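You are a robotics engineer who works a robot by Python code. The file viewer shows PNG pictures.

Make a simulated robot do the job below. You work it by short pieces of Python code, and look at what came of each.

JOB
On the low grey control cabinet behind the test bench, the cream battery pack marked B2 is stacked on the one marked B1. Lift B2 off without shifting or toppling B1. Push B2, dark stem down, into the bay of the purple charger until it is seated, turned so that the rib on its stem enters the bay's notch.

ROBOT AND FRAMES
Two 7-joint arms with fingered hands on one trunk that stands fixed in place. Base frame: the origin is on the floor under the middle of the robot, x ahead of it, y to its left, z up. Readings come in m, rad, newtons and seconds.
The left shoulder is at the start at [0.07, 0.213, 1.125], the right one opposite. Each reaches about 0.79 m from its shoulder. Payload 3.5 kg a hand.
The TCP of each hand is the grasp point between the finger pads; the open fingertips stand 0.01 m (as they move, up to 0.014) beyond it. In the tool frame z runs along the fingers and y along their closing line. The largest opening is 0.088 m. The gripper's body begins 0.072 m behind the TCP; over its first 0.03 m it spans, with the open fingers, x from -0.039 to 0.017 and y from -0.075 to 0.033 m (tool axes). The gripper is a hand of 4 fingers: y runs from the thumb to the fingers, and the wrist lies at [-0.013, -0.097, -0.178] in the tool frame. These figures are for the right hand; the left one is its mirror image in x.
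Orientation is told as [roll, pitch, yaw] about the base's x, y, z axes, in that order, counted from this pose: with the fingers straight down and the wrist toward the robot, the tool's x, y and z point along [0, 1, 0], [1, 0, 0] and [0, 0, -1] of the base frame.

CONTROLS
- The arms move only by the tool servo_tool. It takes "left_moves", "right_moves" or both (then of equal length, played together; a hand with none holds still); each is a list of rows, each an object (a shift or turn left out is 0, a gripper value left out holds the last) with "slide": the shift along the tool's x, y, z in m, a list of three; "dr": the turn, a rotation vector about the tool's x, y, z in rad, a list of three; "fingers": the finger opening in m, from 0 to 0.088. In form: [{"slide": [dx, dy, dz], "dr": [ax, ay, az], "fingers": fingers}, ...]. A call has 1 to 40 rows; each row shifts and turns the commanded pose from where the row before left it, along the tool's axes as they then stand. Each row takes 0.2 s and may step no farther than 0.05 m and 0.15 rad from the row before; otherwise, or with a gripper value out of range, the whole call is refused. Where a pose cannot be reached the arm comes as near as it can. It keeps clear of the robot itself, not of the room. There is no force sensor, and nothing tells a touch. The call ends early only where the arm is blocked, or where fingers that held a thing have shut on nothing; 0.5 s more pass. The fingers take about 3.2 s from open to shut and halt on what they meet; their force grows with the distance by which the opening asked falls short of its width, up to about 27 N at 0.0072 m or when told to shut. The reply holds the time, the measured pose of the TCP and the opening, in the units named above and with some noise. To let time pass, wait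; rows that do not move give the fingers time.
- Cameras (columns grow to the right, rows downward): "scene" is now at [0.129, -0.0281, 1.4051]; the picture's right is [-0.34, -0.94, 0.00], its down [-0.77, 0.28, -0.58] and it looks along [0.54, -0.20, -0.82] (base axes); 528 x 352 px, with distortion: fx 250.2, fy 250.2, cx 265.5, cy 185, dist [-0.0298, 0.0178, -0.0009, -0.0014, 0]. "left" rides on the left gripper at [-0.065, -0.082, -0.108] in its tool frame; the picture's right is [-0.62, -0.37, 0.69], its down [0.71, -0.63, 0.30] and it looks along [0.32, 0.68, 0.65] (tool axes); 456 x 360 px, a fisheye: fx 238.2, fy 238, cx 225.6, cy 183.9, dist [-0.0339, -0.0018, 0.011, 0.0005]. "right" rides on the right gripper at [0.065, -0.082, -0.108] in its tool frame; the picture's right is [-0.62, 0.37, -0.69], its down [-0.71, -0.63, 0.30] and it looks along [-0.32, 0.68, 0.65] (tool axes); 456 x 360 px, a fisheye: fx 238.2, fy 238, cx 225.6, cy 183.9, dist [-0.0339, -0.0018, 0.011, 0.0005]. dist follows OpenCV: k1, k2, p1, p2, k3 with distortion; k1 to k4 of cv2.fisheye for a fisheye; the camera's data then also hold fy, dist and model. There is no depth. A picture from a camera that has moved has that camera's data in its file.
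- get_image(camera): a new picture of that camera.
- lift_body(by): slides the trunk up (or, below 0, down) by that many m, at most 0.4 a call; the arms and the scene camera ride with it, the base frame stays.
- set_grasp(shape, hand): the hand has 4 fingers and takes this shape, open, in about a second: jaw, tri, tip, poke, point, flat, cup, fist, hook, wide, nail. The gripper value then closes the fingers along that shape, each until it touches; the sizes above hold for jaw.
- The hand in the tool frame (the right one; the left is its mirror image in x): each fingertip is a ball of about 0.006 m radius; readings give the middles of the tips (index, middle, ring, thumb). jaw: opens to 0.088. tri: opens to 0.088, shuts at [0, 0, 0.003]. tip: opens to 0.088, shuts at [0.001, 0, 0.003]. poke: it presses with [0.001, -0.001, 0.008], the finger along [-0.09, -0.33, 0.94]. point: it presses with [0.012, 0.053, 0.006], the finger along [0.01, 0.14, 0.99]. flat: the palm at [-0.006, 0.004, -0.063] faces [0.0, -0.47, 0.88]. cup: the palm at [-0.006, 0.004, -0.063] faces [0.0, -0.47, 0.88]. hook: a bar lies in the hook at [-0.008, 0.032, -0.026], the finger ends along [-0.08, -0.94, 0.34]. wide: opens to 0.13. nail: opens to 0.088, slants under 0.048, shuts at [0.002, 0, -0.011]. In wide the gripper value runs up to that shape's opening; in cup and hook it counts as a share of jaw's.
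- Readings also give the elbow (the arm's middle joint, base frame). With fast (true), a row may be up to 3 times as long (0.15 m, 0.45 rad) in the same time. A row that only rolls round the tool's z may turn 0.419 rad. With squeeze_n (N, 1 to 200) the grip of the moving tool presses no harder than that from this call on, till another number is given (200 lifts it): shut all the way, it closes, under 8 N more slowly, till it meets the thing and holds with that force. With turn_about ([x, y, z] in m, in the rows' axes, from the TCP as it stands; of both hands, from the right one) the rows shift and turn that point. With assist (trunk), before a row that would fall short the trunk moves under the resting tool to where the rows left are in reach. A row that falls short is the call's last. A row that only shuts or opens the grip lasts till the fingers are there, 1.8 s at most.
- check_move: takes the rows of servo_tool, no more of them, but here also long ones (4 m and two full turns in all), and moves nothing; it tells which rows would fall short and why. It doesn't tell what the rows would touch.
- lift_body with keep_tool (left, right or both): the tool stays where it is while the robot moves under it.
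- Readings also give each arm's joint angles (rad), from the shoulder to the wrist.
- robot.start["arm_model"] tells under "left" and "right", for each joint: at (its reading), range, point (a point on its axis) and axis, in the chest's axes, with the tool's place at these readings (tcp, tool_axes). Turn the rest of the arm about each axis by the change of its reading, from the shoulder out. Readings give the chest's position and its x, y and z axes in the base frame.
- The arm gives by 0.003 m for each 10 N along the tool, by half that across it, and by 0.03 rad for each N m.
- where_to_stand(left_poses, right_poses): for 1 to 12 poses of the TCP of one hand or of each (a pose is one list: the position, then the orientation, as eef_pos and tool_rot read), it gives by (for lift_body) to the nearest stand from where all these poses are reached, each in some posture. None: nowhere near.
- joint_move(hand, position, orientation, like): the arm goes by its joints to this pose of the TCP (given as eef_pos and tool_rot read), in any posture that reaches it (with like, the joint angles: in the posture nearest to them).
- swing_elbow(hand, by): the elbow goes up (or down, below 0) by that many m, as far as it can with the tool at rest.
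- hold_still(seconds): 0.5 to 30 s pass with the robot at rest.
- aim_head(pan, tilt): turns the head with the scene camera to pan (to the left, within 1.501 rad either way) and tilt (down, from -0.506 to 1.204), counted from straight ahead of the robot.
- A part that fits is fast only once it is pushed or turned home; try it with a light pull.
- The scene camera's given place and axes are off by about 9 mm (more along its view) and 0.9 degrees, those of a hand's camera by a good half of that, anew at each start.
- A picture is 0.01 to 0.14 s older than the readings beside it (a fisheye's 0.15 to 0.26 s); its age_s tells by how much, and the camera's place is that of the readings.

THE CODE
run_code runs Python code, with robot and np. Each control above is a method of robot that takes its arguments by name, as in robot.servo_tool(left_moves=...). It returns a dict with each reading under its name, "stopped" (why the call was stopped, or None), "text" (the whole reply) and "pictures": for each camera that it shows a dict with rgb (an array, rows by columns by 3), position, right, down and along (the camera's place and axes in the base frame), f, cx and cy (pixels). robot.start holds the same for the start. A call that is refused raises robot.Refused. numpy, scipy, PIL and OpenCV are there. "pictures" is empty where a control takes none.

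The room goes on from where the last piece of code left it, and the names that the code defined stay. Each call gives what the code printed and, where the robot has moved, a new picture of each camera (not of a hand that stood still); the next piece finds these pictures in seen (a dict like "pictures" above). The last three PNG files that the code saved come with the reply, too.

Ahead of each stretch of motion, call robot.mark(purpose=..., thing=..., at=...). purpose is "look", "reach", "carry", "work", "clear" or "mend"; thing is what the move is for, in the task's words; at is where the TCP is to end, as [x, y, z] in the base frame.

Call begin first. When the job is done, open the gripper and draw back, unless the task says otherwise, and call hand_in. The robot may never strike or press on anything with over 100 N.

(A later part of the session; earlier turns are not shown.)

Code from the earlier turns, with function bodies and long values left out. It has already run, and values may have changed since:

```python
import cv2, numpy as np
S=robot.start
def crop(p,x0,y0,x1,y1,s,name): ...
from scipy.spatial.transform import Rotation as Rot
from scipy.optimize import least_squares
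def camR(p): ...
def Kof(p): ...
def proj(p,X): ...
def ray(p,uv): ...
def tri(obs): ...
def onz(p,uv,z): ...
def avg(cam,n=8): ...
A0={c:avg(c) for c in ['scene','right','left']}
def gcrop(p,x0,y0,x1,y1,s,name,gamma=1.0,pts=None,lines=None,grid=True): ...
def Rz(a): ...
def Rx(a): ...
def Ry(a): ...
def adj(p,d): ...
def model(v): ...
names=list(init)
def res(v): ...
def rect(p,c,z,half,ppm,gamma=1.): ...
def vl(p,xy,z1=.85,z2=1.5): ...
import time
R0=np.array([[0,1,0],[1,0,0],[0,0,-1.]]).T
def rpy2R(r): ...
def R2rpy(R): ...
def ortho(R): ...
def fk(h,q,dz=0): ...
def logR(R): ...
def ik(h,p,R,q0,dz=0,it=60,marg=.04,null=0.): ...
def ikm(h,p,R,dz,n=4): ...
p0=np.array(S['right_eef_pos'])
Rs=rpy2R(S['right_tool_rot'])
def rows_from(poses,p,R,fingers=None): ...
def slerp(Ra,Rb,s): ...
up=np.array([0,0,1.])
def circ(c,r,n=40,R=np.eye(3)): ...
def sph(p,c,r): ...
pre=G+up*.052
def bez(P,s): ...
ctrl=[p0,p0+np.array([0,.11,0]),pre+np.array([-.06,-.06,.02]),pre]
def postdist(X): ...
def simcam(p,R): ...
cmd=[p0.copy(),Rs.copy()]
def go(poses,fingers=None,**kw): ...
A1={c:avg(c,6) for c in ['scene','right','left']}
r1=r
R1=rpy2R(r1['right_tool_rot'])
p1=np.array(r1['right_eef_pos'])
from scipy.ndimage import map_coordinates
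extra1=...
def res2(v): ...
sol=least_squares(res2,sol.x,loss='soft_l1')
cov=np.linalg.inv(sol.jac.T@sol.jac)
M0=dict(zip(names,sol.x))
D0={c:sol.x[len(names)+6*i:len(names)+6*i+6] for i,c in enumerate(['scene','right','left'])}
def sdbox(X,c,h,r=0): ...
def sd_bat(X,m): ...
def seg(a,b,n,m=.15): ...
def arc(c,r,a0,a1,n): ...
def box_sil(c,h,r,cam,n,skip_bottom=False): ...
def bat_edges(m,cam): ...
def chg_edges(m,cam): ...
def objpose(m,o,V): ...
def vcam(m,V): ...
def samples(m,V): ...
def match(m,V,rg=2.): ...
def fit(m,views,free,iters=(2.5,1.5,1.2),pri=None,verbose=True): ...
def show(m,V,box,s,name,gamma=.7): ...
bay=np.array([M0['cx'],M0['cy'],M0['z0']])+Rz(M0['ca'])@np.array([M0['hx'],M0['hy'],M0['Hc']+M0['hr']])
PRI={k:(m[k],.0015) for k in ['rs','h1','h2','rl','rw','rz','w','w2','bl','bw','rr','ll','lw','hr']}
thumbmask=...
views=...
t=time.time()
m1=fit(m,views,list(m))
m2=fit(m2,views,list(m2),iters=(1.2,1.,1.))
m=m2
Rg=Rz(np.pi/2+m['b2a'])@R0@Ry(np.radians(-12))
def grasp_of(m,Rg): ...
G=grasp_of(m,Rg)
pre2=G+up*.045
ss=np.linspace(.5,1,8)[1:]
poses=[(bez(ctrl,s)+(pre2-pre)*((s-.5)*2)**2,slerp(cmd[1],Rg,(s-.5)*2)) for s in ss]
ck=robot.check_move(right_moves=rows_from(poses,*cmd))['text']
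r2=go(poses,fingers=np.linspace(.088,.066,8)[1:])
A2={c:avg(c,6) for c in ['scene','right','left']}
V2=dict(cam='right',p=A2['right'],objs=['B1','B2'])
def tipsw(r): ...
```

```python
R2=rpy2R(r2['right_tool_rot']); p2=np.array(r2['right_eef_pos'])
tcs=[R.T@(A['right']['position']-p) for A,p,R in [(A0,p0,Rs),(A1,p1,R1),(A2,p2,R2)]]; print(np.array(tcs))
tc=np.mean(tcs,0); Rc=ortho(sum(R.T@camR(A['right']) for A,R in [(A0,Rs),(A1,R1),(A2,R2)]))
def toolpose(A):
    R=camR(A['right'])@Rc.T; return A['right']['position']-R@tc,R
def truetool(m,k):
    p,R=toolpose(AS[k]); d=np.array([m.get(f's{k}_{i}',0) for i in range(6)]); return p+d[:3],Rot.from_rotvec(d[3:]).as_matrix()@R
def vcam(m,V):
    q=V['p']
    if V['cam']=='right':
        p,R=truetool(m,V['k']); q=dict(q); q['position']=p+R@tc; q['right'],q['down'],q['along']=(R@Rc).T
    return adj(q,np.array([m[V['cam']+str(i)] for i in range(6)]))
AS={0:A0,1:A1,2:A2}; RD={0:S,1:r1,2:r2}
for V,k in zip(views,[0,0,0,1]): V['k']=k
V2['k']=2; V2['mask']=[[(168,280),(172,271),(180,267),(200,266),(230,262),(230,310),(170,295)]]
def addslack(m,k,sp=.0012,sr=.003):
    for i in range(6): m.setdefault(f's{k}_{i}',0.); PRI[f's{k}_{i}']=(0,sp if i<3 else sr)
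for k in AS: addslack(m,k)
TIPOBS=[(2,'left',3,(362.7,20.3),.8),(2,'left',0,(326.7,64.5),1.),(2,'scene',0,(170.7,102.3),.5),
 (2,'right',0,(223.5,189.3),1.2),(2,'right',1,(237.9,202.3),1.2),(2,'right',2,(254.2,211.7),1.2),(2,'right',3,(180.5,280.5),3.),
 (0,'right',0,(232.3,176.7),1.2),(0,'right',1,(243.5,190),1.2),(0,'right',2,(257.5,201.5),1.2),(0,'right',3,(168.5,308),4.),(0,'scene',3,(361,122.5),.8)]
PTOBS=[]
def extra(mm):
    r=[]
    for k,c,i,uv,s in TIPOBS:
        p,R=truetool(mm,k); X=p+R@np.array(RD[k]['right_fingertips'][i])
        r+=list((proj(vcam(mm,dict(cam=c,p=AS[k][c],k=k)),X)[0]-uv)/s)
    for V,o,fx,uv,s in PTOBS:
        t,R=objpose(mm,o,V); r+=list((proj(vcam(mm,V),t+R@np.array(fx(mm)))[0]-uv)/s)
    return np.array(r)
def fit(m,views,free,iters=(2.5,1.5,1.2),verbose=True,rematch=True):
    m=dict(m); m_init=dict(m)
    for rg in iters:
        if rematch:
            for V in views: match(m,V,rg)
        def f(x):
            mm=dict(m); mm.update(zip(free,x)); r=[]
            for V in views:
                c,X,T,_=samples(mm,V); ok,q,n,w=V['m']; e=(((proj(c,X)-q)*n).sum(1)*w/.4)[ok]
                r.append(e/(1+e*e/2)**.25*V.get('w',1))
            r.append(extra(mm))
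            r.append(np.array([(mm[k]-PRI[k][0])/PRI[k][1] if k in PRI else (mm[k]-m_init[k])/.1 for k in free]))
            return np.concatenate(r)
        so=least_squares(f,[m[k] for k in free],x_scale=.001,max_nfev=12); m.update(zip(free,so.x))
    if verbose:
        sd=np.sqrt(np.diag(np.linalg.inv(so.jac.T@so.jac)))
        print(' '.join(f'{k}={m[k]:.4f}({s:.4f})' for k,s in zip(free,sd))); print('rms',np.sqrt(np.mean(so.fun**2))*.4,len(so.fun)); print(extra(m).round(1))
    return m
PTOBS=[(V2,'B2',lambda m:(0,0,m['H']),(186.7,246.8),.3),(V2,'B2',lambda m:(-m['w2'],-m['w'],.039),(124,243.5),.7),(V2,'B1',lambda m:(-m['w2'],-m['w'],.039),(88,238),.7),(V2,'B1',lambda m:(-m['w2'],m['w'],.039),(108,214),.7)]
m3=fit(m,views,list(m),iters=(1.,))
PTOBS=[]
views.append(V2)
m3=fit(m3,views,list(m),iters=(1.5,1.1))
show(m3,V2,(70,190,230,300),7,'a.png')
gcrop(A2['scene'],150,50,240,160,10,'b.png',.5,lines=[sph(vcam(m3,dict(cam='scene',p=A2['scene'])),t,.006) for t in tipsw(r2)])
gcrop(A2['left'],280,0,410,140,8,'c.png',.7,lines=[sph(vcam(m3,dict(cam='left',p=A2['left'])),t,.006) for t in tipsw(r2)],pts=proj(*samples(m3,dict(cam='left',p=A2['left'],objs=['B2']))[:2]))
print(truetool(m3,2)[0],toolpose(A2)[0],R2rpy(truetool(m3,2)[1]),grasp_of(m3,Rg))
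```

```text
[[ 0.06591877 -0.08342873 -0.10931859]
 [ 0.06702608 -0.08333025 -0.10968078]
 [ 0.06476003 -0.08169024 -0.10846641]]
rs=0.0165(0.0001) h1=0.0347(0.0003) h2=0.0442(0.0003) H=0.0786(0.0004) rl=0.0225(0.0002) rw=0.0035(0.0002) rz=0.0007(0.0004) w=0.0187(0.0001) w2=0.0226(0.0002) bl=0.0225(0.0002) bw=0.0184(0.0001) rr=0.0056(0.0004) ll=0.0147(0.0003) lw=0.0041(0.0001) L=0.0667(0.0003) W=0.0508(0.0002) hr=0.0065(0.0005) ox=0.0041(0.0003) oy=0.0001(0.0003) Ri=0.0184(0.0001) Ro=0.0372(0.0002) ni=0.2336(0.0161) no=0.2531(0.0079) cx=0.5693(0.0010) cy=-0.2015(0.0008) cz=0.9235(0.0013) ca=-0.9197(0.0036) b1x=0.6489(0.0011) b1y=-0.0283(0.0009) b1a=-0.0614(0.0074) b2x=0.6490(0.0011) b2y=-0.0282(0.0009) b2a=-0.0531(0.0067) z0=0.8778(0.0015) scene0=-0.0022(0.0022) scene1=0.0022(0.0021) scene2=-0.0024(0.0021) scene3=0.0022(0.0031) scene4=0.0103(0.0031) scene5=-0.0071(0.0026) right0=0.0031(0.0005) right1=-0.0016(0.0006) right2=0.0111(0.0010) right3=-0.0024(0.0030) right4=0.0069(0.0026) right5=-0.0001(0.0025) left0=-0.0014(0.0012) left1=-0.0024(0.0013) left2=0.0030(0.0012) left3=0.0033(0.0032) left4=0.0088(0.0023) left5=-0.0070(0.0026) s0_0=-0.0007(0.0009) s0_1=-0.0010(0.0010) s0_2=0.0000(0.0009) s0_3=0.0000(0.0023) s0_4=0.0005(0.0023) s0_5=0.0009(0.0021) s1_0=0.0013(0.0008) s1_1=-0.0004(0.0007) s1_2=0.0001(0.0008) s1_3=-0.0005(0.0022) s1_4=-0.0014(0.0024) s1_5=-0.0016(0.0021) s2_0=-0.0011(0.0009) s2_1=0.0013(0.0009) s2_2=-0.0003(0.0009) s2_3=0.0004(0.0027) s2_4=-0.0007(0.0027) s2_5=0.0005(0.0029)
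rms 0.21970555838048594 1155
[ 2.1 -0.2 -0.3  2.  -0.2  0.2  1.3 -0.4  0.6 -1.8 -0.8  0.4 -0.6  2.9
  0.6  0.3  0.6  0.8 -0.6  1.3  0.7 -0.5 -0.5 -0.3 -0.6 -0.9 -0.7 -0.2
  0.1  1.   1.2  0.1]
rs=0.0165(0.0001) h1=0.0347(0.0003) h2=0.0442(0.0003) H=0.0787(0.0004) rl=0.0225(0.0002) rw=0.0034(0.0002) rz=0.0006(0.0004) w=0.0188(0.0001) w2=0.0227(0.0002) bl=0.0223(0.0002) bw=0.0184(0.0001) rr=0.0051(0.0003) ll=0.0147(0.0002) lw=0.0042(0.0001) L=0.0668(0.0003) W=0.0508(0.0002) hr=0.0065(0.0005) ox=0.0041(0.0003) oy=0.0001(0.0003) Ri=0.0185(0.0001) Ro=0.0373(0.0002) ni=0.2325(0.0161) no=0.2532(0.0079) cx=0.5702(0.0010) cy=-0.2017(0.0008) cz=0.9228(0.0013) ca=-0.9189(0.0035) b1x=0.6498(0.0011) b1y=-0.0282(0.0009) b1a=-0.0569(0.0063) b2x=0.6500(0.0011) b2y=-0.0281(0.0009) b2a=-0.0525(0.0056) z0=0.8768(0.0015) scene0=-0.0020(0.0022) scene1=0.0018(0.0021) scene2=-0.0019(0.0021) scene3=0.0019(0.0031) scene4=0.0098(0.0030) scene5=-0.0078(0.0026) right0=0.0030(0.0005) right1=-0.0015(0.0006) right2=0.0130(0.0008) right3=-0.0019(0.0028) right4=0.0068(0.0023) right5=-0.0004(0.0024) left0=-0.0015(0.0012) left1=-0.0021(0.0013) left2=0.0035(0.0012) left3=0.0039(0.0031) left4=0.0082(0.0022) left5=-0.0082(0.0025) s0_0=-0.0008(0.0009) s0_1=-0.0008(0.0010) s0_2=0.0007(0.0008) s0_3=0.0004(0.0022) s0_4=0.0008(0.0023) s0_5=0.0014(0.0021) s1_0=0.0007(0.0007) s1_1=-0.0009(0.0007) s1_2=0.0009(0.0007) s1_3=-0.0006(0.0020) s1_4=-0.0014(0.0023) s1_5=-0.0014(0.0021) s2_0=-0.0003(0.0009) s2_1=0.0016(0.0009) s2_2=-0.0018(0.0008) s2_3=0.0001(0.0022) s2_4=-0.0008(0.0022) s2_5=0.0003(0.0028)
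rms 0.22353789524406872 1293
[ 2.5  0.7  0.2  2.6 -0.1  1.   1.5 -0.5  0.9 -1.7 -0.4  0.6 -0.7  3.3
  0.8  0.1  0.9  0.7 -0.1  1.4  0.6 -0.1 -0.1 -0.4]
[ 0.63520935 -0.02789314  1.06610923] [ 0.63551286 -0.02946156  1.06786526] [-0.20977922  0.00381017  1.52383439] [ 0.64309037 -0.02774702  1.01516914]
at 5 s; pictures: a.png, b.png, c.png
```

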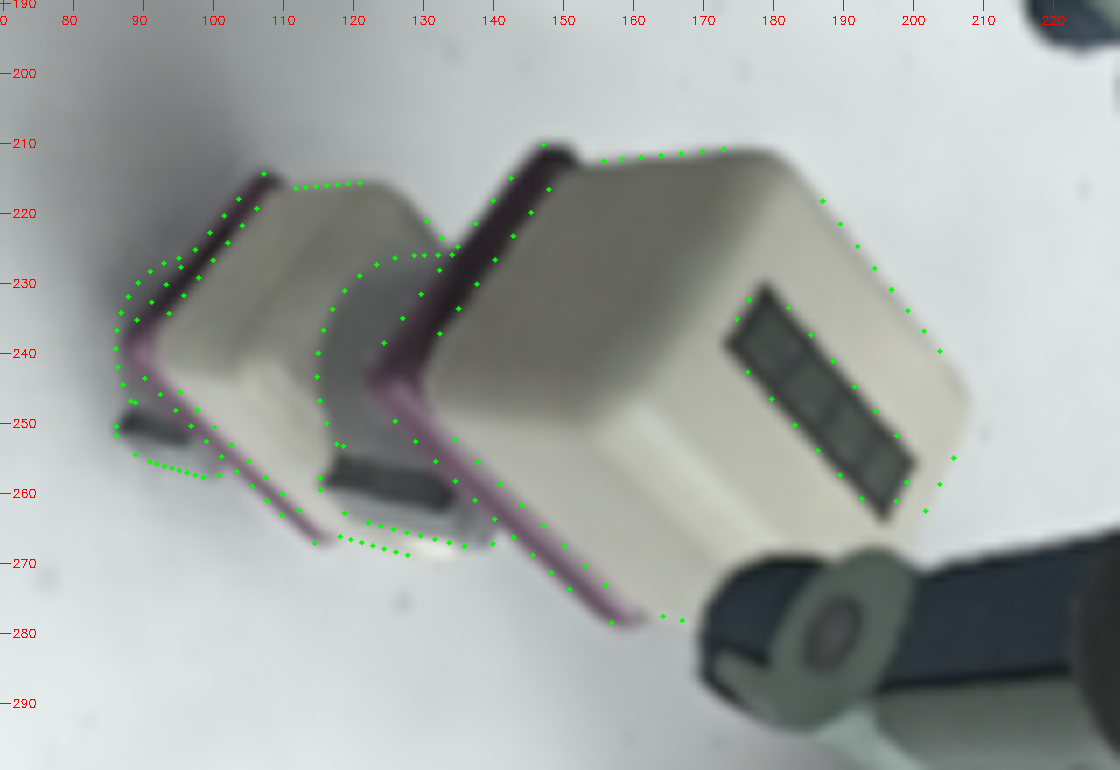

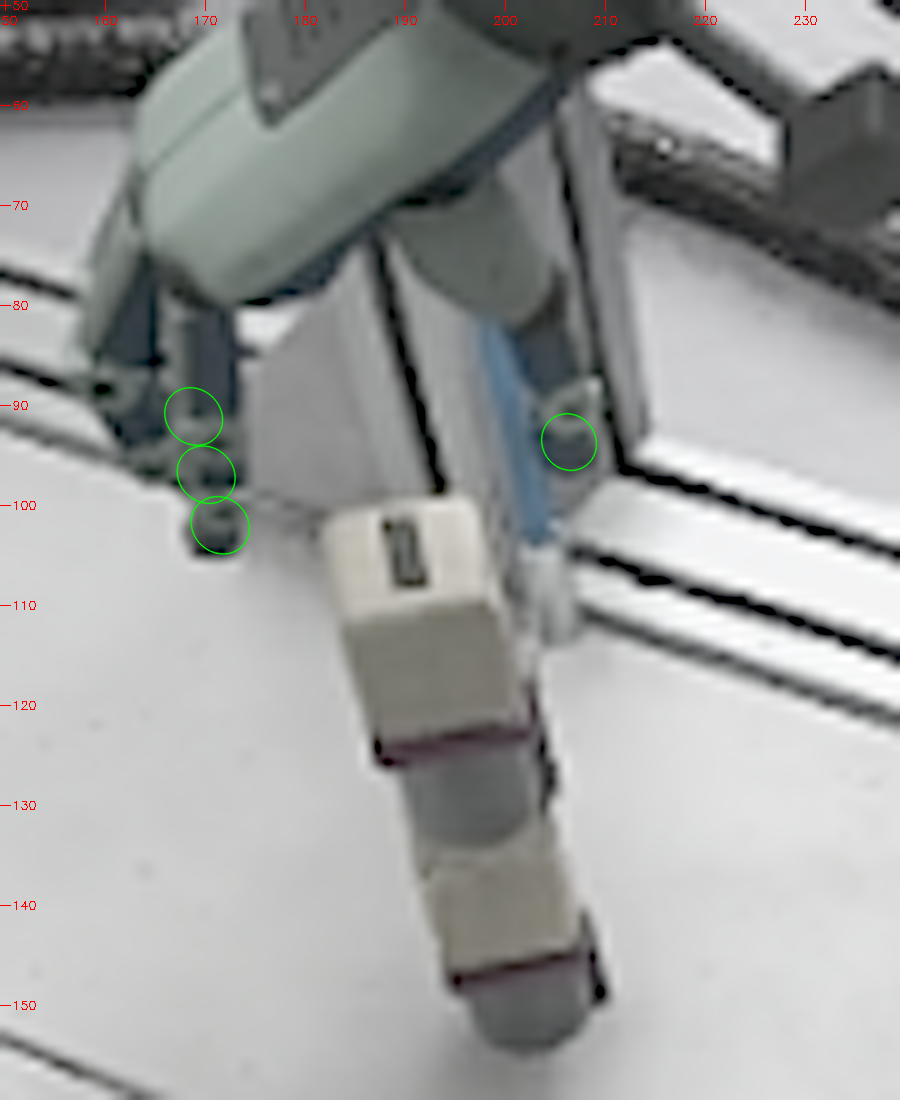

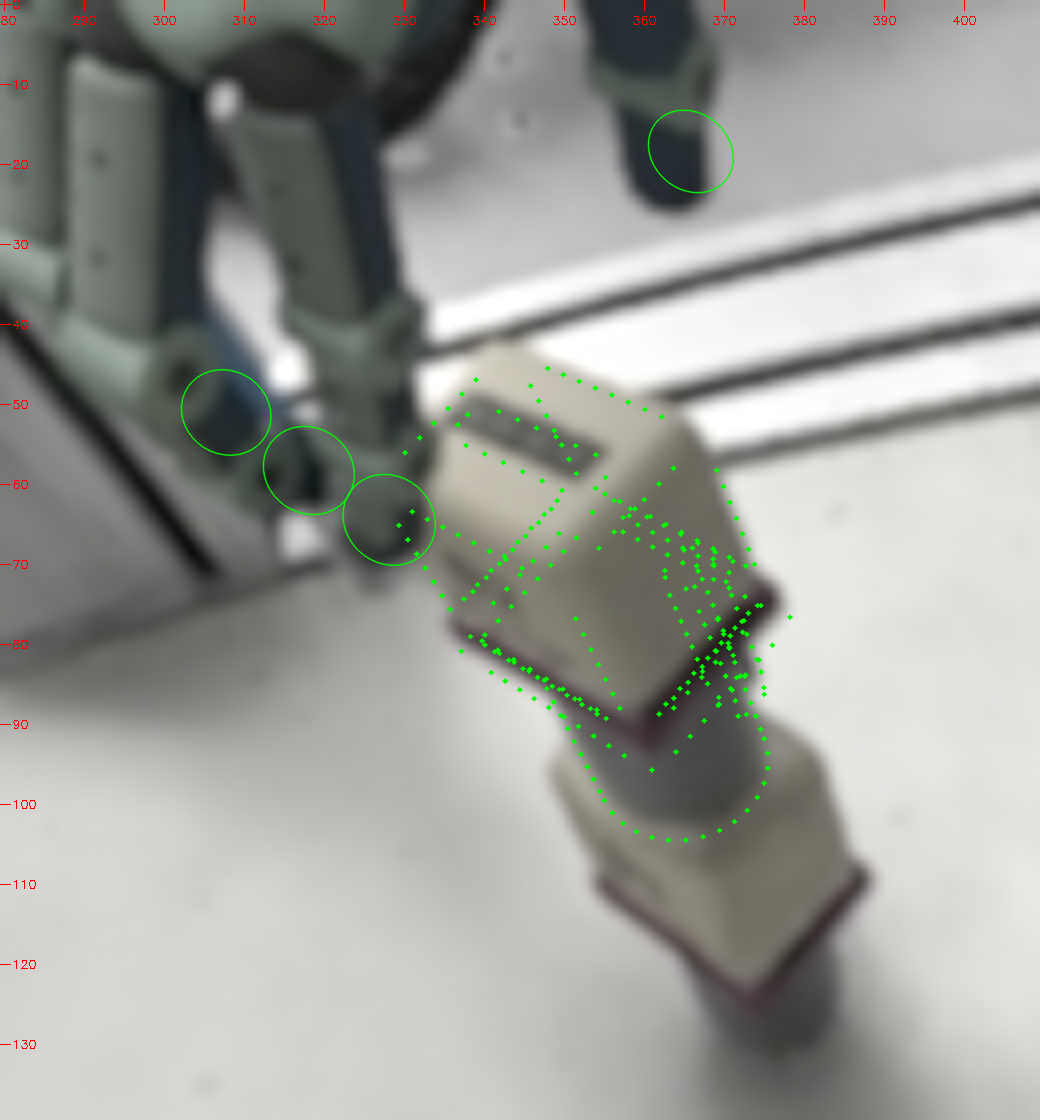

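```python
def vcam(m,V):
    q=V['p']; c=V['cam']; k=V.get('k',-1)
    if c=='right':
        p,R=truetool(m,k); q=dict(q); q['position']=p+R@tc; q['right'],q['down'],q['along']=(R@Rc).T
    q=adj(q,np.array([m[c+str(i)]+m.get(f'{c}{k}_{i}',0) for i in range(6)]))
    s=1+m.get(c+'f',0); q['f']*=s; q['fy']*=s
    return q
def addcamslack(m,c,k,sp,sr):
    for i in range(3,6): m.setdefault(f'{c}{k}_{i}',0.); PRI[f'{c}{k}_{i}']=(0,sp if i<3 else sr)
m4=dict(m3)
for c in A0: m4[c+'f']=0.; PRI[c+'f']=(0,.006)
addcamslack(m4,'left',2,.001,.006); addcamslack(m4,'scene',2,.001,.003)
m4['left2_3']=-.005
m4['h1']=.0385; PRI['h1']=(.0385,.0002)
VL2=dict(cam='left',p=A2['left'],k=2,objs=['C','B1','B2'],mask=[[(310,0),(334,0),(334,70),(310,70)]]); VS2=dict(cam='scene',p=A2['scene'],k=2,objs=['C','B1','B2'])
views+= [VL2,VS2]
TIPOBS.append((2,'scene',3,(206.2,95.5),1.))
m4=fit(m4,views,list(m4),iters=(2.,1.2,1.1))
show(m4,V2,(70,190,230,300),7,'a.png'); show(m4,VL2,(280,0,410,140),8,'b.png')
pt,Rt=truetool(m4,2)
print(pt,R2rpy(Rt),grasp_of(m4,Rg),grasp_of(m4,Rg)-pt)
for A in (A0,A1,A2): print(A['left']['position'],A['left']['along'],A['left']['right'])
```

```text
rs=0.0165(0.0001) h1=0.0383(0.0002) h2=0.0441(0.0002) H=0.0787(0.0003) rl=0.0224(0.0002) rw=0.0036(0.0002) rz=0.0007(0.0003) w=0.0200(0.0001) w2=0.0206(0.0002) bl=0.0225(0.0002) bw=0.0185(0.0001) rr=0.0054(0.0003) ll=0.0147(0.0002) lw=0.0042(0.0001) L=0.0668(0.0003) W=0.0508(0.0002) hr=0.0064(0.0004) ox=0.0041(0.0003) oy=0.0001(0.0003) Ri=0.0185(0.0001) Ro=0.0372(0.0002) ni=0.2338(0.0153) no=0.2539(0.0075) cx=0.5698(0.0010) cy=-0.2019(0.0008) cz=0.9236(0.0013) ca=-0.9209(0.0035) b1x=0.6494(0.0011) b1y=-0.0284(0.0009) b1a=-0.0535(0.0059) b2x=0.6495(0.0011) b2y=-0.0283(0.0009) b2a=-0.0549(0.0053) z0=0.8779(0.0014) scene0=-0.0014(0.0020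) scene1=0.0009(0.0019) scene2=-0.0047(0.0032) scene3=0.0009(0.0028) scene4=0.0092(0.0028) scene5=-0.0072(0.0025) right0=0.0032(0.0005) right1=-0.0015(0.0006) right2=0.0129(0.0010) right3=-0.0026(0.0028) right4=0.0068(0.0026) right5=-0.0002(0.0024) left0=-0.0006(0.0013) left1=-0.0031(0.0013) left2=0.0042(0.0016) left3=0.0027(0.0031) left4=0.0050(0.0028) left5=-0.0078(0.0025) s0_0=-0.0007(0.0009) s0_1=-0.0008(0.0010) s0_2=0.0005(0.0008) s0_3=0.0003(0.0022) s0_4=0.0005(0.0023) s0_5=0.0004(0.0022) s1_0=0.0008(0.0007) s1_1=-0.0008(0.0007) s1_2=0.0009(0.0007) s1_3=-0.0001(0.0020) s1_4=-0.0017(0.0023) s1_5=-0.0009(0.0022) s2_0=-0.0007(0.0009) s2_1=0.0017(0.0009) s2_2=-0.0015(0.0008) s2_3=0.0002(0.0022) s2_4=-0.0009(0.0022) s2_5=-0.0003(0.0028) scenef=0.0027(0.0048) rightf=-0.0025(0.0035) leftf=-0.0048(0.0041) left2_3=-0.0069(0.0010) left2_4=0.0027(0.0008) left2_5=0.0032(0.0013) scene2_3=0.0000(0.0002) scene2_4=-0.0001(0.0003) scene2_5=-0.0001(0.0012)
rms 0.22218859525677148 1705
[ 1.3 -0.9 -0.9  1.4 -0.1  1.7  1.2 -0.5  0.5 -1.8 -0.8  0.4 -0.8  3.2
  0.5  0.1  0.6  0.7 -0.5  1.3  0.5 -0.2 -0.8  0.  -0.8 -0.7]
[ 0.63485844 -0.02775915  1.06633496] [-0.20991645  0.00373007  1.52323021] [ 0.64260803 -0.02801023  1.01616816] [ 0.0077496  -0.00025108 -0.0501668 ]
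[0.4555 0.0934 1.2245] [ 0.6836  0.3241 -0.654 ] [-0.3704 -0.618  -0.6935]
[0.4556 0.0939 1.2243] [ 0.6828  0.3244 -0.6547] [-0.3712 -0.6177 -0.6933]
[0.4563 0.0942 1.2259] [ 0.6836  0.3245 -0.6536] [-0.369  -0.6191 -0.6932]
at 5 s; pictures: a.png, b.png
```

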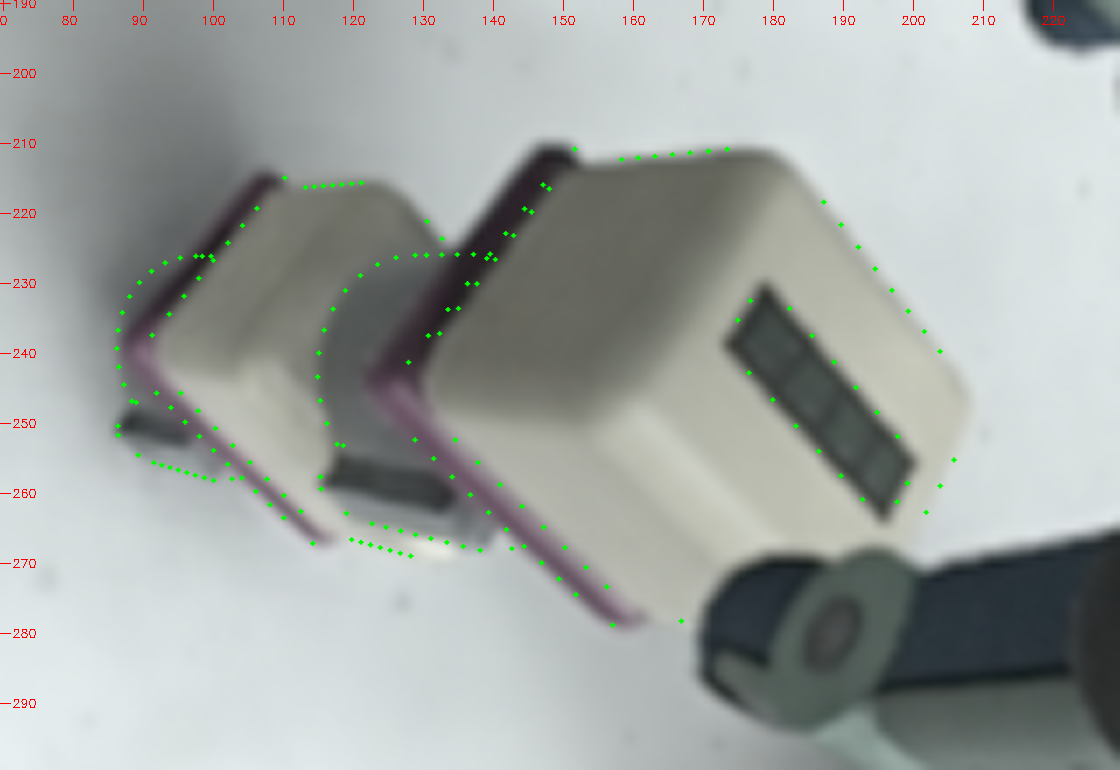

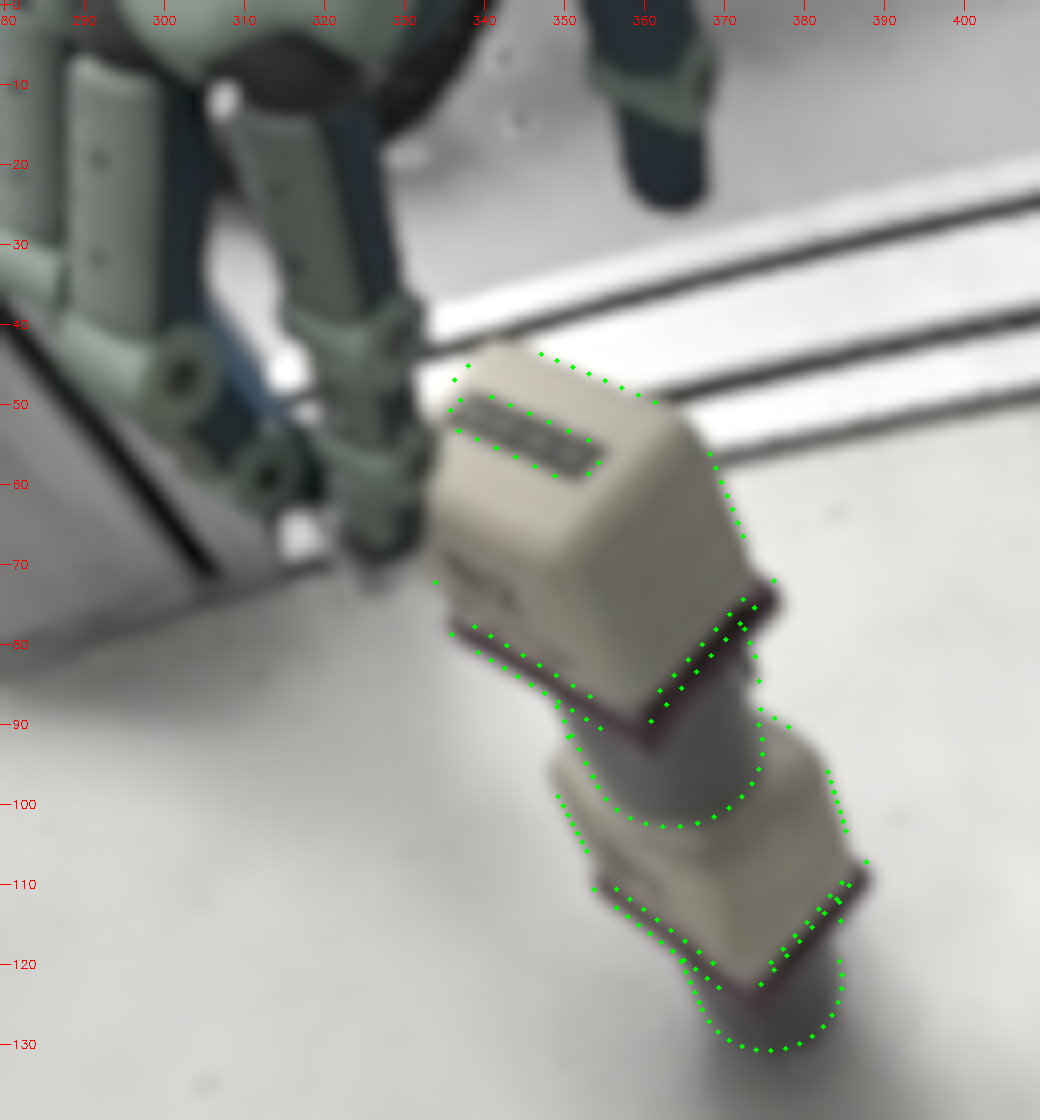

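```python
m=m4
Rg=Rz(np.pi/2+m['b2a'])@R0@Ry(np.radians(-12))
d=np.array([.007,-.0005,-.049]); a=cmd[0].copy(); Ra=cmd[1].copy()
poses=[(a+d*s,slerp(Ra,Rg,s)) for s in (.25,.55,.8,.95,1)]
ck=robot.check_move(right_moves=rows_from(poses,*cmd))['text']; print(ck); assert ck.startswith('every')
robot.mark(purpose='reach',thing='battery pack B2',at=[float(x) for x in poses[-1][0]])
r3=go(poses,fingers=[.066,.066,.062,.058,.054])
A3={c:avg(c,6) for c in ['scene','right','left']}; AS[3]=A3; RD[3]=r3
for i in range(6): m[f's3_{i}']=m[f's2_{i}']
for i in range(3,6): m[f'left3_{i}']=m[f'left2_{i}']
addslack(m,3); addcamslack(m,'left',3,.001,.006); addcamslack(m,'scene',3,.001,.003)
def show(m,V,box,s,name,gamma=.7,tips=True):
    match(m,V,1.2); c,X,T,_=samples(m,V); p,R=truetool(m,V['k'])
    L=[(sph(c,p+R@np.array(t),.006),(255,255,0)) for t in RD[V['k']]['right_fingertips']] if tips else None
    gcrop(V['p'],*box,s,name,gamma,pts=proj(c,X)[V['vis']],lines=L)
V3=dict(cam='right',p=A3['right'],k=3,objs=['B1','B2']); VL3=dict(cam='left',p=A3['left'],k=3,objs=['C','B1','B2']); VS3=dict(cam='scene',p=A3['scene'],k=3,objs=['C','B1','B2'])
show(m,V3,(100,160,290,310),6,'a.png'); show(m,VL3,(300,10,410,140),8,'b.png'); show(m,VS3,(160,70,230,160),12,'c.png')
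print(toolpose(A3)[0],truetool(m,3)[0],grasp_of(m,Rg))
```

```text
every row is in reach
right fingertips at the last pose, as now bent (base frame): [[0.64, 0.009, 1.012], [0.653, 0.008, 1.017], [0.666, 0.008, 1.023], [0.64, -0.069, 1.015]]
None
time: 6.7
right_eef_pos: [0.642, -0.031, 1.0169]
right_tool_rot: [-0.208, 0.003, 1.523]
right_gripper_width: 0.0533
right_shape: jaw
right_fingertips: [[0.0046, 0.0325, 0.0027], [-0.01, 0.0329, 0.0029], [-0.0226, 0.034, -0.0007], [-0.0007, -0.033, 0.0021]]
right_joint angles: [2.04, 0.152, 0.85, 0.918, 0.367, -0.894, -1.733]
right_elbow: [0.3411, -0.2366, 1.2375]
right joints allow a turn about the tool's z of: [2.094, -0.349]
trunk travel left (down, up): [-0.688, 0.152]
chest position: [0.0041, -0.0006, 1.1241]
chest axes: [[1.0, 0.0, -0.0037], [0.0, 1.0, -0.0003], [0.0037, 0.0003, 1.0]]
head pan, tilt: [-0.344, 0.953]
cmd [ 0.6434 -0.0315  1.016 ] [-0.209  0.     1.516]
[ 0.64113738 -0.02886337  1.01691775] [ 0.64048296 -0.02716096  1.01538745] [ 0.64261087 -0.0279545   1.01616816]
at 7 s; pictures: scene, right, a.png, b.png, c.png
```

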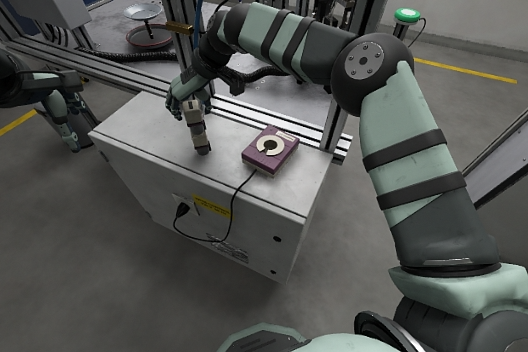

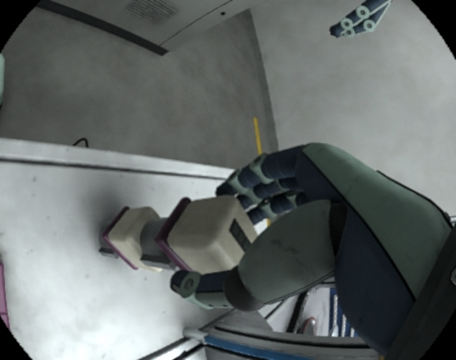

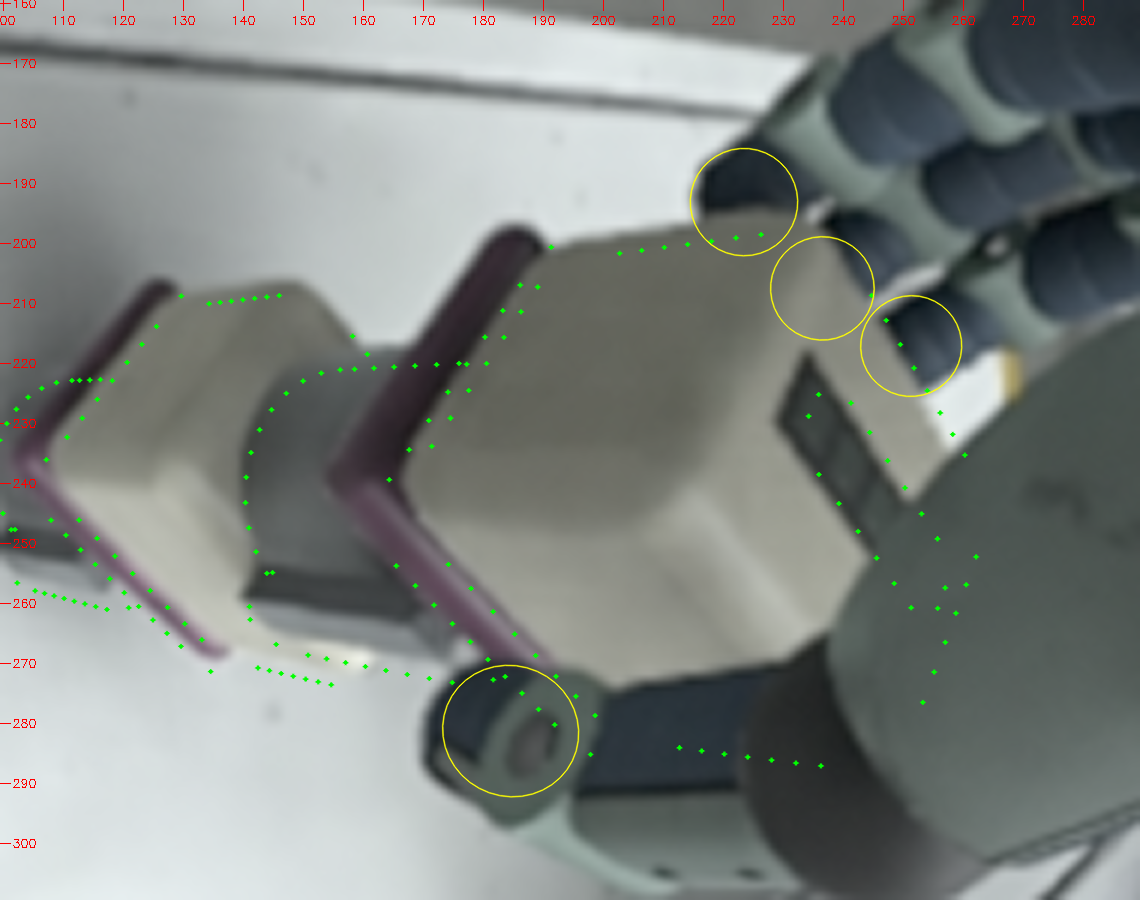

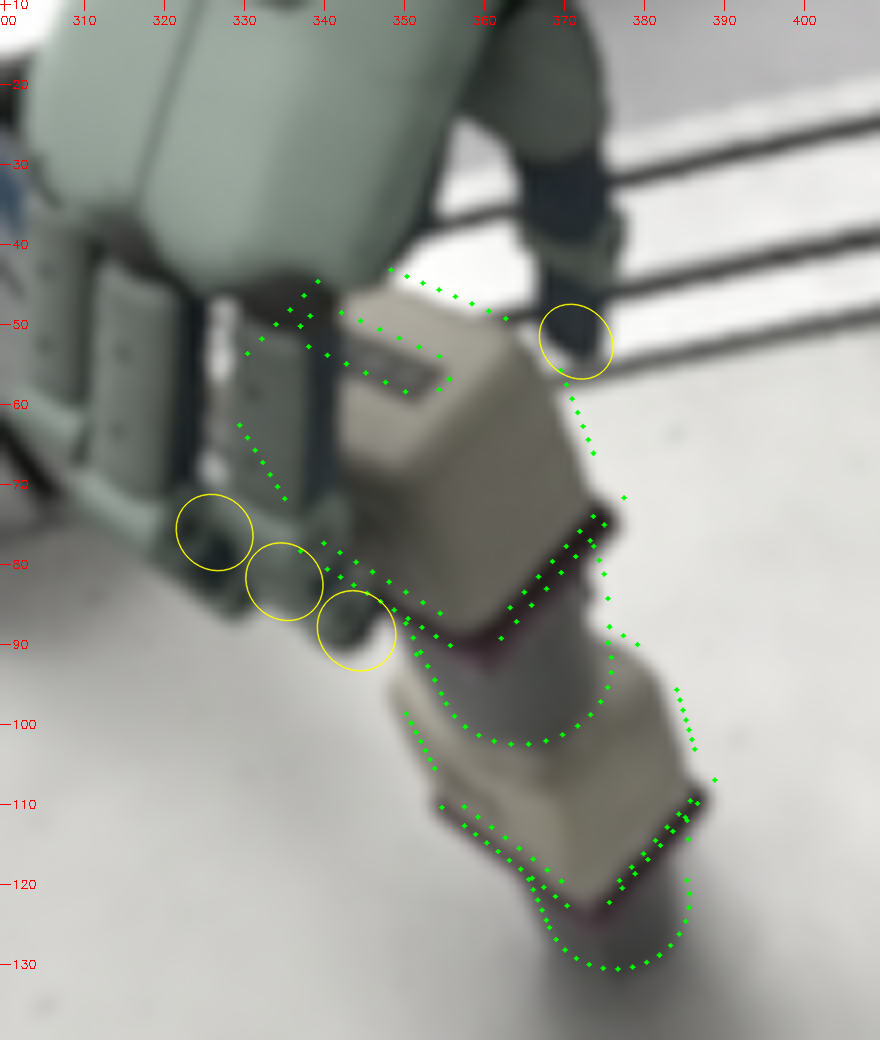

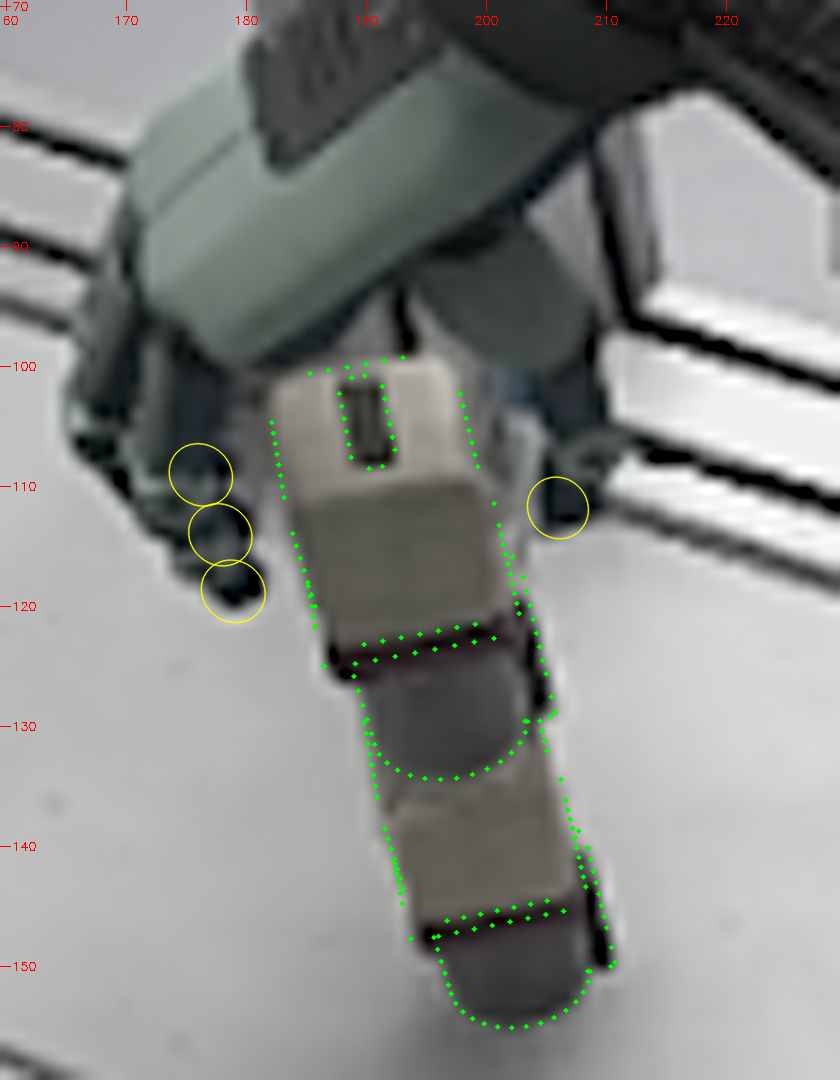

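```python
# drop the unreliable collar box edges from the model
def bat_edges(m,cam):
    E=box_sil([0,0,(m['h2']+m['H'])/2],[m['bl'],m['bw'],(m['H']-m['h2'])/2],m['rr'],cam,(8,6,8),True)
    E+=box_sil([0,-(m['rl']+m['rs']-.002)/2,(m['h1']+m['rz'])/2],[m['rw'],(m['rl']-m['rs']+.002)/2,(m['h1']-m['rz'])/2],0,cam,(2,2,8))
    for s in(-1,1):
        E.append(seg([-m['bl'],s*m['bw'],m['h2']],[m['bl'],s*m['bw'],m['h2']],10,.2)+(s*cam[1]>.04,))
        E.append(seg([s*m['bl'],-m['bw'],m['h2']],[s*m['bl'],m['bw'],m['h2']],9,.2)+(s*cam[0]>.04,))
        E.append(seg([-m['ll'],s*m['lw'],m['H']+.0003],[m['ll'],s*m['lw'],m['H']+.0003],8,.1)+(True,))
        E.append(seg([s*m['ll'],-m['lw'],m['H']+.0003],[s*m['ll'],m['lw'],m['H']+.0003],3,.3)+(True,))
        az=np.arctan2(cam[1],cam[0]); da=np.arccos(min(1,m['rs']/np.hypot(cam[0],cam[1]))); x,y=m['rs']*np.cos(az+s*da),m['rs']*np.sin(az+s*da)
        E.append(seg([x,y,0],[x,y,m['h1']],9,.08)+(abs(np.angle(np.exp(1j*(az+s*da+np.pi/2))))>.9,))
    E.append(arc([0,0,0],m['rs'],az-da,az+da,20)+(True,))
    return E
m.update(w2=.0238,w=.0198)
V3['mask']=[[(169,285),(172,274),(182,269),(200,270),(228,268),(238,262),(255,236),(290,205),(290,320),(170,310)]]
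VL3['mask']=[[(300,10),(358,10),(352,42),(343,47),(344,80),(347,92),(300,92)]]
PTOBS=[(V3,'B2',lambda m:(-m['ll'],m['lw'],m['H']),(234,217.8),.5),(V3,'B2',lambda m:(-m['ll'],-m['lw'],m['H']),(228.3,229.3),.5),(V3,'B2',lambda m:(-m['rw'],-m['rl'],0),(139.7,259),.7)]
s3=[f's3_{i}' for i in range(6)]
m5=fit(m,[],s3,iters=(1,),verbose=False); PTOBS=[]
m5=fit(m5,[V3,VL3,VS3],s3+[f'{c}3_{i}' for c in('left','scene') for i in(3,4,5)],iters=(2,1.2),verbose=False)
views+=[V3,VL3,VS3]
m5=fit(m5,views,[k for k in m5 if k not in('w','w2','h1')],iters=(1.2,1.2))
show(m5,V3,(100,160,290,310),6,'a.png')
pt,Rt=truetool(m5,3); tb,Rb=objpose(m5,'B2',V3)
print('tcp',pt,'want',grasp_of(m5,Rg)); print('tips in B2 frame',((pt+np.array(r3['right_fingertips'])@Rt.T-tb)@Rb).round(4)); print(Rb.T@Rt)
```

```text
rs=0.0163(0.0001) h2=0.0442(0.0002) H=0.0782(0.0003) rl=0.0225(0.0001) rw=0.0035(0.0001) rz=0.0010(0.0003) bl=0.0223(0.0001) bw=0.0184(0.0001) rr=0.0051(0.0002) ll=0.0147(0.0001) lw=0.0042(0.0001) L=0.0666(0.0003) W=0.0506(0.0002) hr=0.0062(0.0004) ox=0.0041(0.0003) oy=0.0000(0.0002) Ri=0.0184(0.0001) Ro=0.0371(0.0002) ni=0.2322(0.0147) no=0.2529(0.0072) cx=0.5694(0.0009) cy=-0.2016(0.0008) cz=0.9244(0.0012) ca=-0.9216(0.0033) b1x=0.6485(0.0009) b1y=-0.0289(0.0008) b1a=-0.0608(0.0053) b2x=0.6487(0.0009) b2y=-0.0286(0.0008) b2a=-0.0510(0.0046) z0=0.8788(0.0013) scene0=-0.0023(0.0019) scene1=0.0009(0.0017) scene2=-0.0030(0.0031) scene3=0.0017(0.0025) scene4=0.0103(0.0026) scene5=-0.0072(0.0024) right0=0.0031(0.0005) right1=-0.0017(0.0005) right2=0.0124(0.0009) right3=-0.0031(0.0026) right4=0.0075(0.0024) right5=-0.0005(0.0022) left0=0.0011(0.0011) left1=-0.0033(0.0012) left2=0.0060(0.0014) left3=0.0047(0.0029) left4=0.0053(0.0026) left5=-0.0092(0.0023) s0_0=-0.0005(0.0009) s0_1=-0.0003(0.0010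) s0_2=0.0007(0.0008) s0_3=0.0005(0.0021) s0_4=0.0015(0.0022) s0_5=0.0012(0.0022) s1_0=0.0010(0.0007) s1_1=-0.0006(0.0007) s1_2=0.0005(0.0007) s1_3=-0.0009(0.0019) s1_4=-0.0011(0.0022) s1_5=-0.0005(0.0021) s2_0=-0.0011(0.0007) s2_1=0.0015(0.0007) s2_2=-0.0018(0.0007) s2_3=0.0005(0.0020) s2_4=-0.0016(0.0020) s2_5=-0.0004(0.0027) scenef=0.0033(0.0046) rightf=-0.0009(0.0032) leftf=-0.0063(0.0040) left2_3=-0.0069(0.0010) left2_4=0.0026(0.0008) left2_5=0.0031(0.0013) scene2_3=-0.0000(0.0002) scene2_4=-0.0001(0.0003) scene2_5=-0.0000(0.0011) s3_0=-0.0001(0.0007) s3_1=-0.0004(0.0007) s3_2=0.0008(0.0007) s3_3=0.0022(0.0020) s3_4=0.0001(0.0020) s3_5=-0.0008(0.0028) left3_3=-0.0018(0.0011) left3_4=0.0069(0.0008) left3_5=0.0062(0.0014) scene3_3=0.0000(0.0002) scene3_4=-0.0000(0.0003) scene3_5=0.0007(0.0011)
rms 0.20715236995585112 2269
[ 1.2 -1.  -1.2  1.5 -0.3  1.9  1.1 -0.4  0.5 -1.7 -0.9  0.5 -0.8  3.2
  0.4  0.2  0.5  0.8 -0.6  1.3  0.5 -0.2 -0.5 -0.1 -0.8 -0.6]
tcp [ 0.64107274 -0.02924142  1.01769685] want [ 0.64182437 -0.02821028  1.01664492]
tips in B2 frame [[-0.0116  0.0314  0.057 ]
 [ 0.0028  0.0319  0.0599]
 [ 0.0143  0.033   0.066 ]
 [-0.0065 -0.034   0.0588]]
[[-9.78359660e-01 -8.08251887e-04  2.06909937e-01]
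 [-1.19156829e-03  9.99997797e-01 -1.72796069e-03]
 [-2.06908085e-01 -1.93711435e-03 -9.78358468e-01]]
at 7 s; pictures: a.png
```

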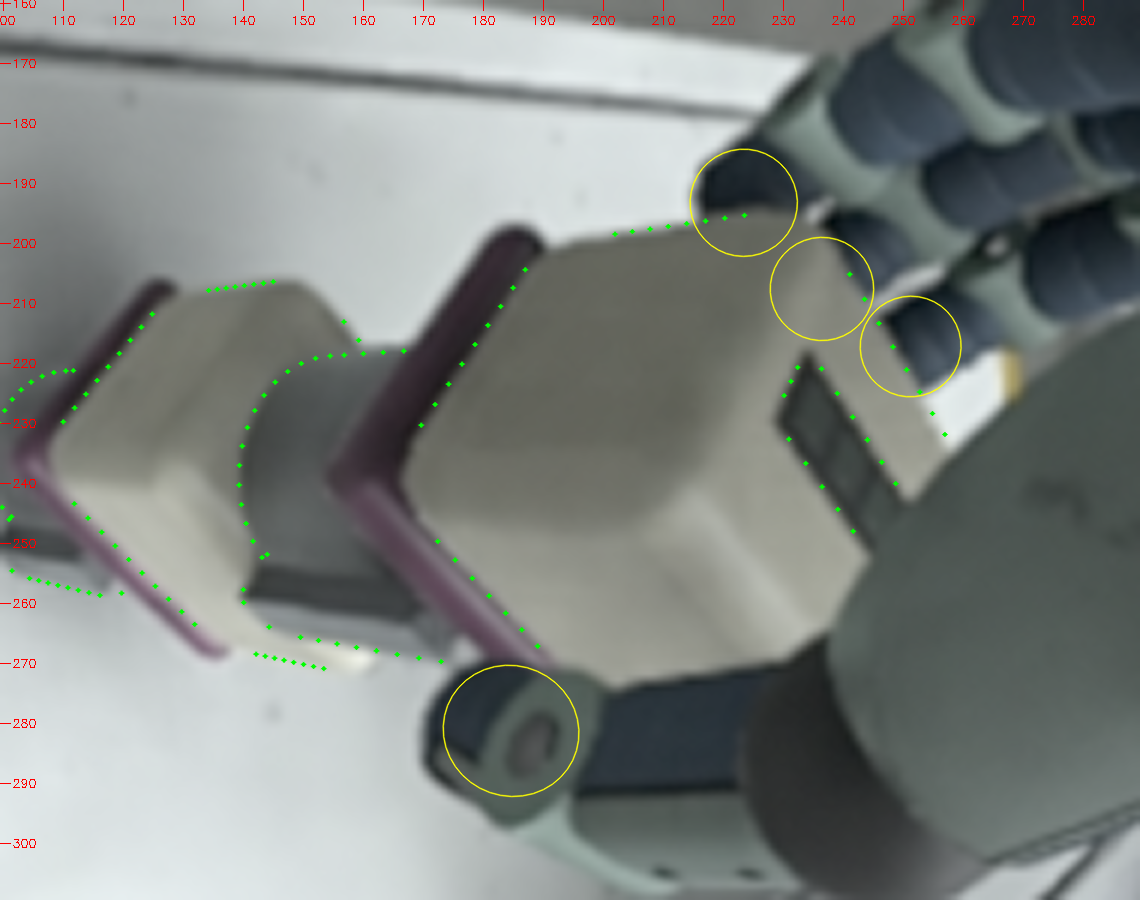

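```python
m=m5
a=cmd[0]+np.array([0,.001,-.002])
robot.mark(purpose='reach',thing='battery pack B2',at=[float(x) for x in a])
r4=go([(a,cmd[1]),(a,cmd[1])],fingers=[.047,0],squeeze_n=7)
def snap(k,r,prev=None):
    A={c:avg(c,6) for c in ['scene','right','left']}; AS[k]=A; RD[k]=r
    addslack(m,k); addcamslack(m,'left',k,.001,.006); addcamslack(m,'scene',k,.001,.003)
    return A
A4=snap(4,r4)
V4=dict(cam='right',p=A4['right'],k=4,objs=['B1','B2']); VL4=dict(cam='left',p=A4['left'],k=4,objs=['C','B1','B2']); VS4=dict(cam='scene',p=A4['scene'],k=4,objs=['C','B1','B2'])
show(m,V4,(90,160,290,310),6,'a.png'); show(m,VL4,(300,10,410,140),8,'b.png'); show(m,VS4,(160,70,230,160),12,'c.png')
```

```text
None
time: 8.4
right_eef_pos: [0.6409, -0.0278, 1.0159]
right_tool_rot: [-0.208, 0.003, 1.523]
right_gripper_width: 0.0342
right_shape: jaw
right_fingertips: [[0.0058, 0.023, 0.003], [-0.0092, 0.0234, 0.0035], [-0.0235, 0.0231, 0.0005], [-0.0007, -0.0245, 0.0019]]
right_joint angles: [2.037, 0.152, 0.852, 0.922, 0.365, -0.888, -1.733]
right_elbow: [0.3392, -0.2359, 1.2381]
right joints allow a turn about the tool's z of: [2.094, -0.349]
trunk travel left (down, up): [-0.688, 0.152]
chest position: [0.0042, -0.0006, 1.1241]
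chest axes: [[1.0, 0.0, -0.0037], [0.0, 1.0, -0.0004], [0.0037, 0.0004, 1.0]]
head pan, tilt: [-0.344, 0.953]
cmd [ 0.6434 -0.0305  1.014 ] [-0.209  0.     1.516]
at 8 s; pictures: scene, right, a.png, b.png, c.png
```

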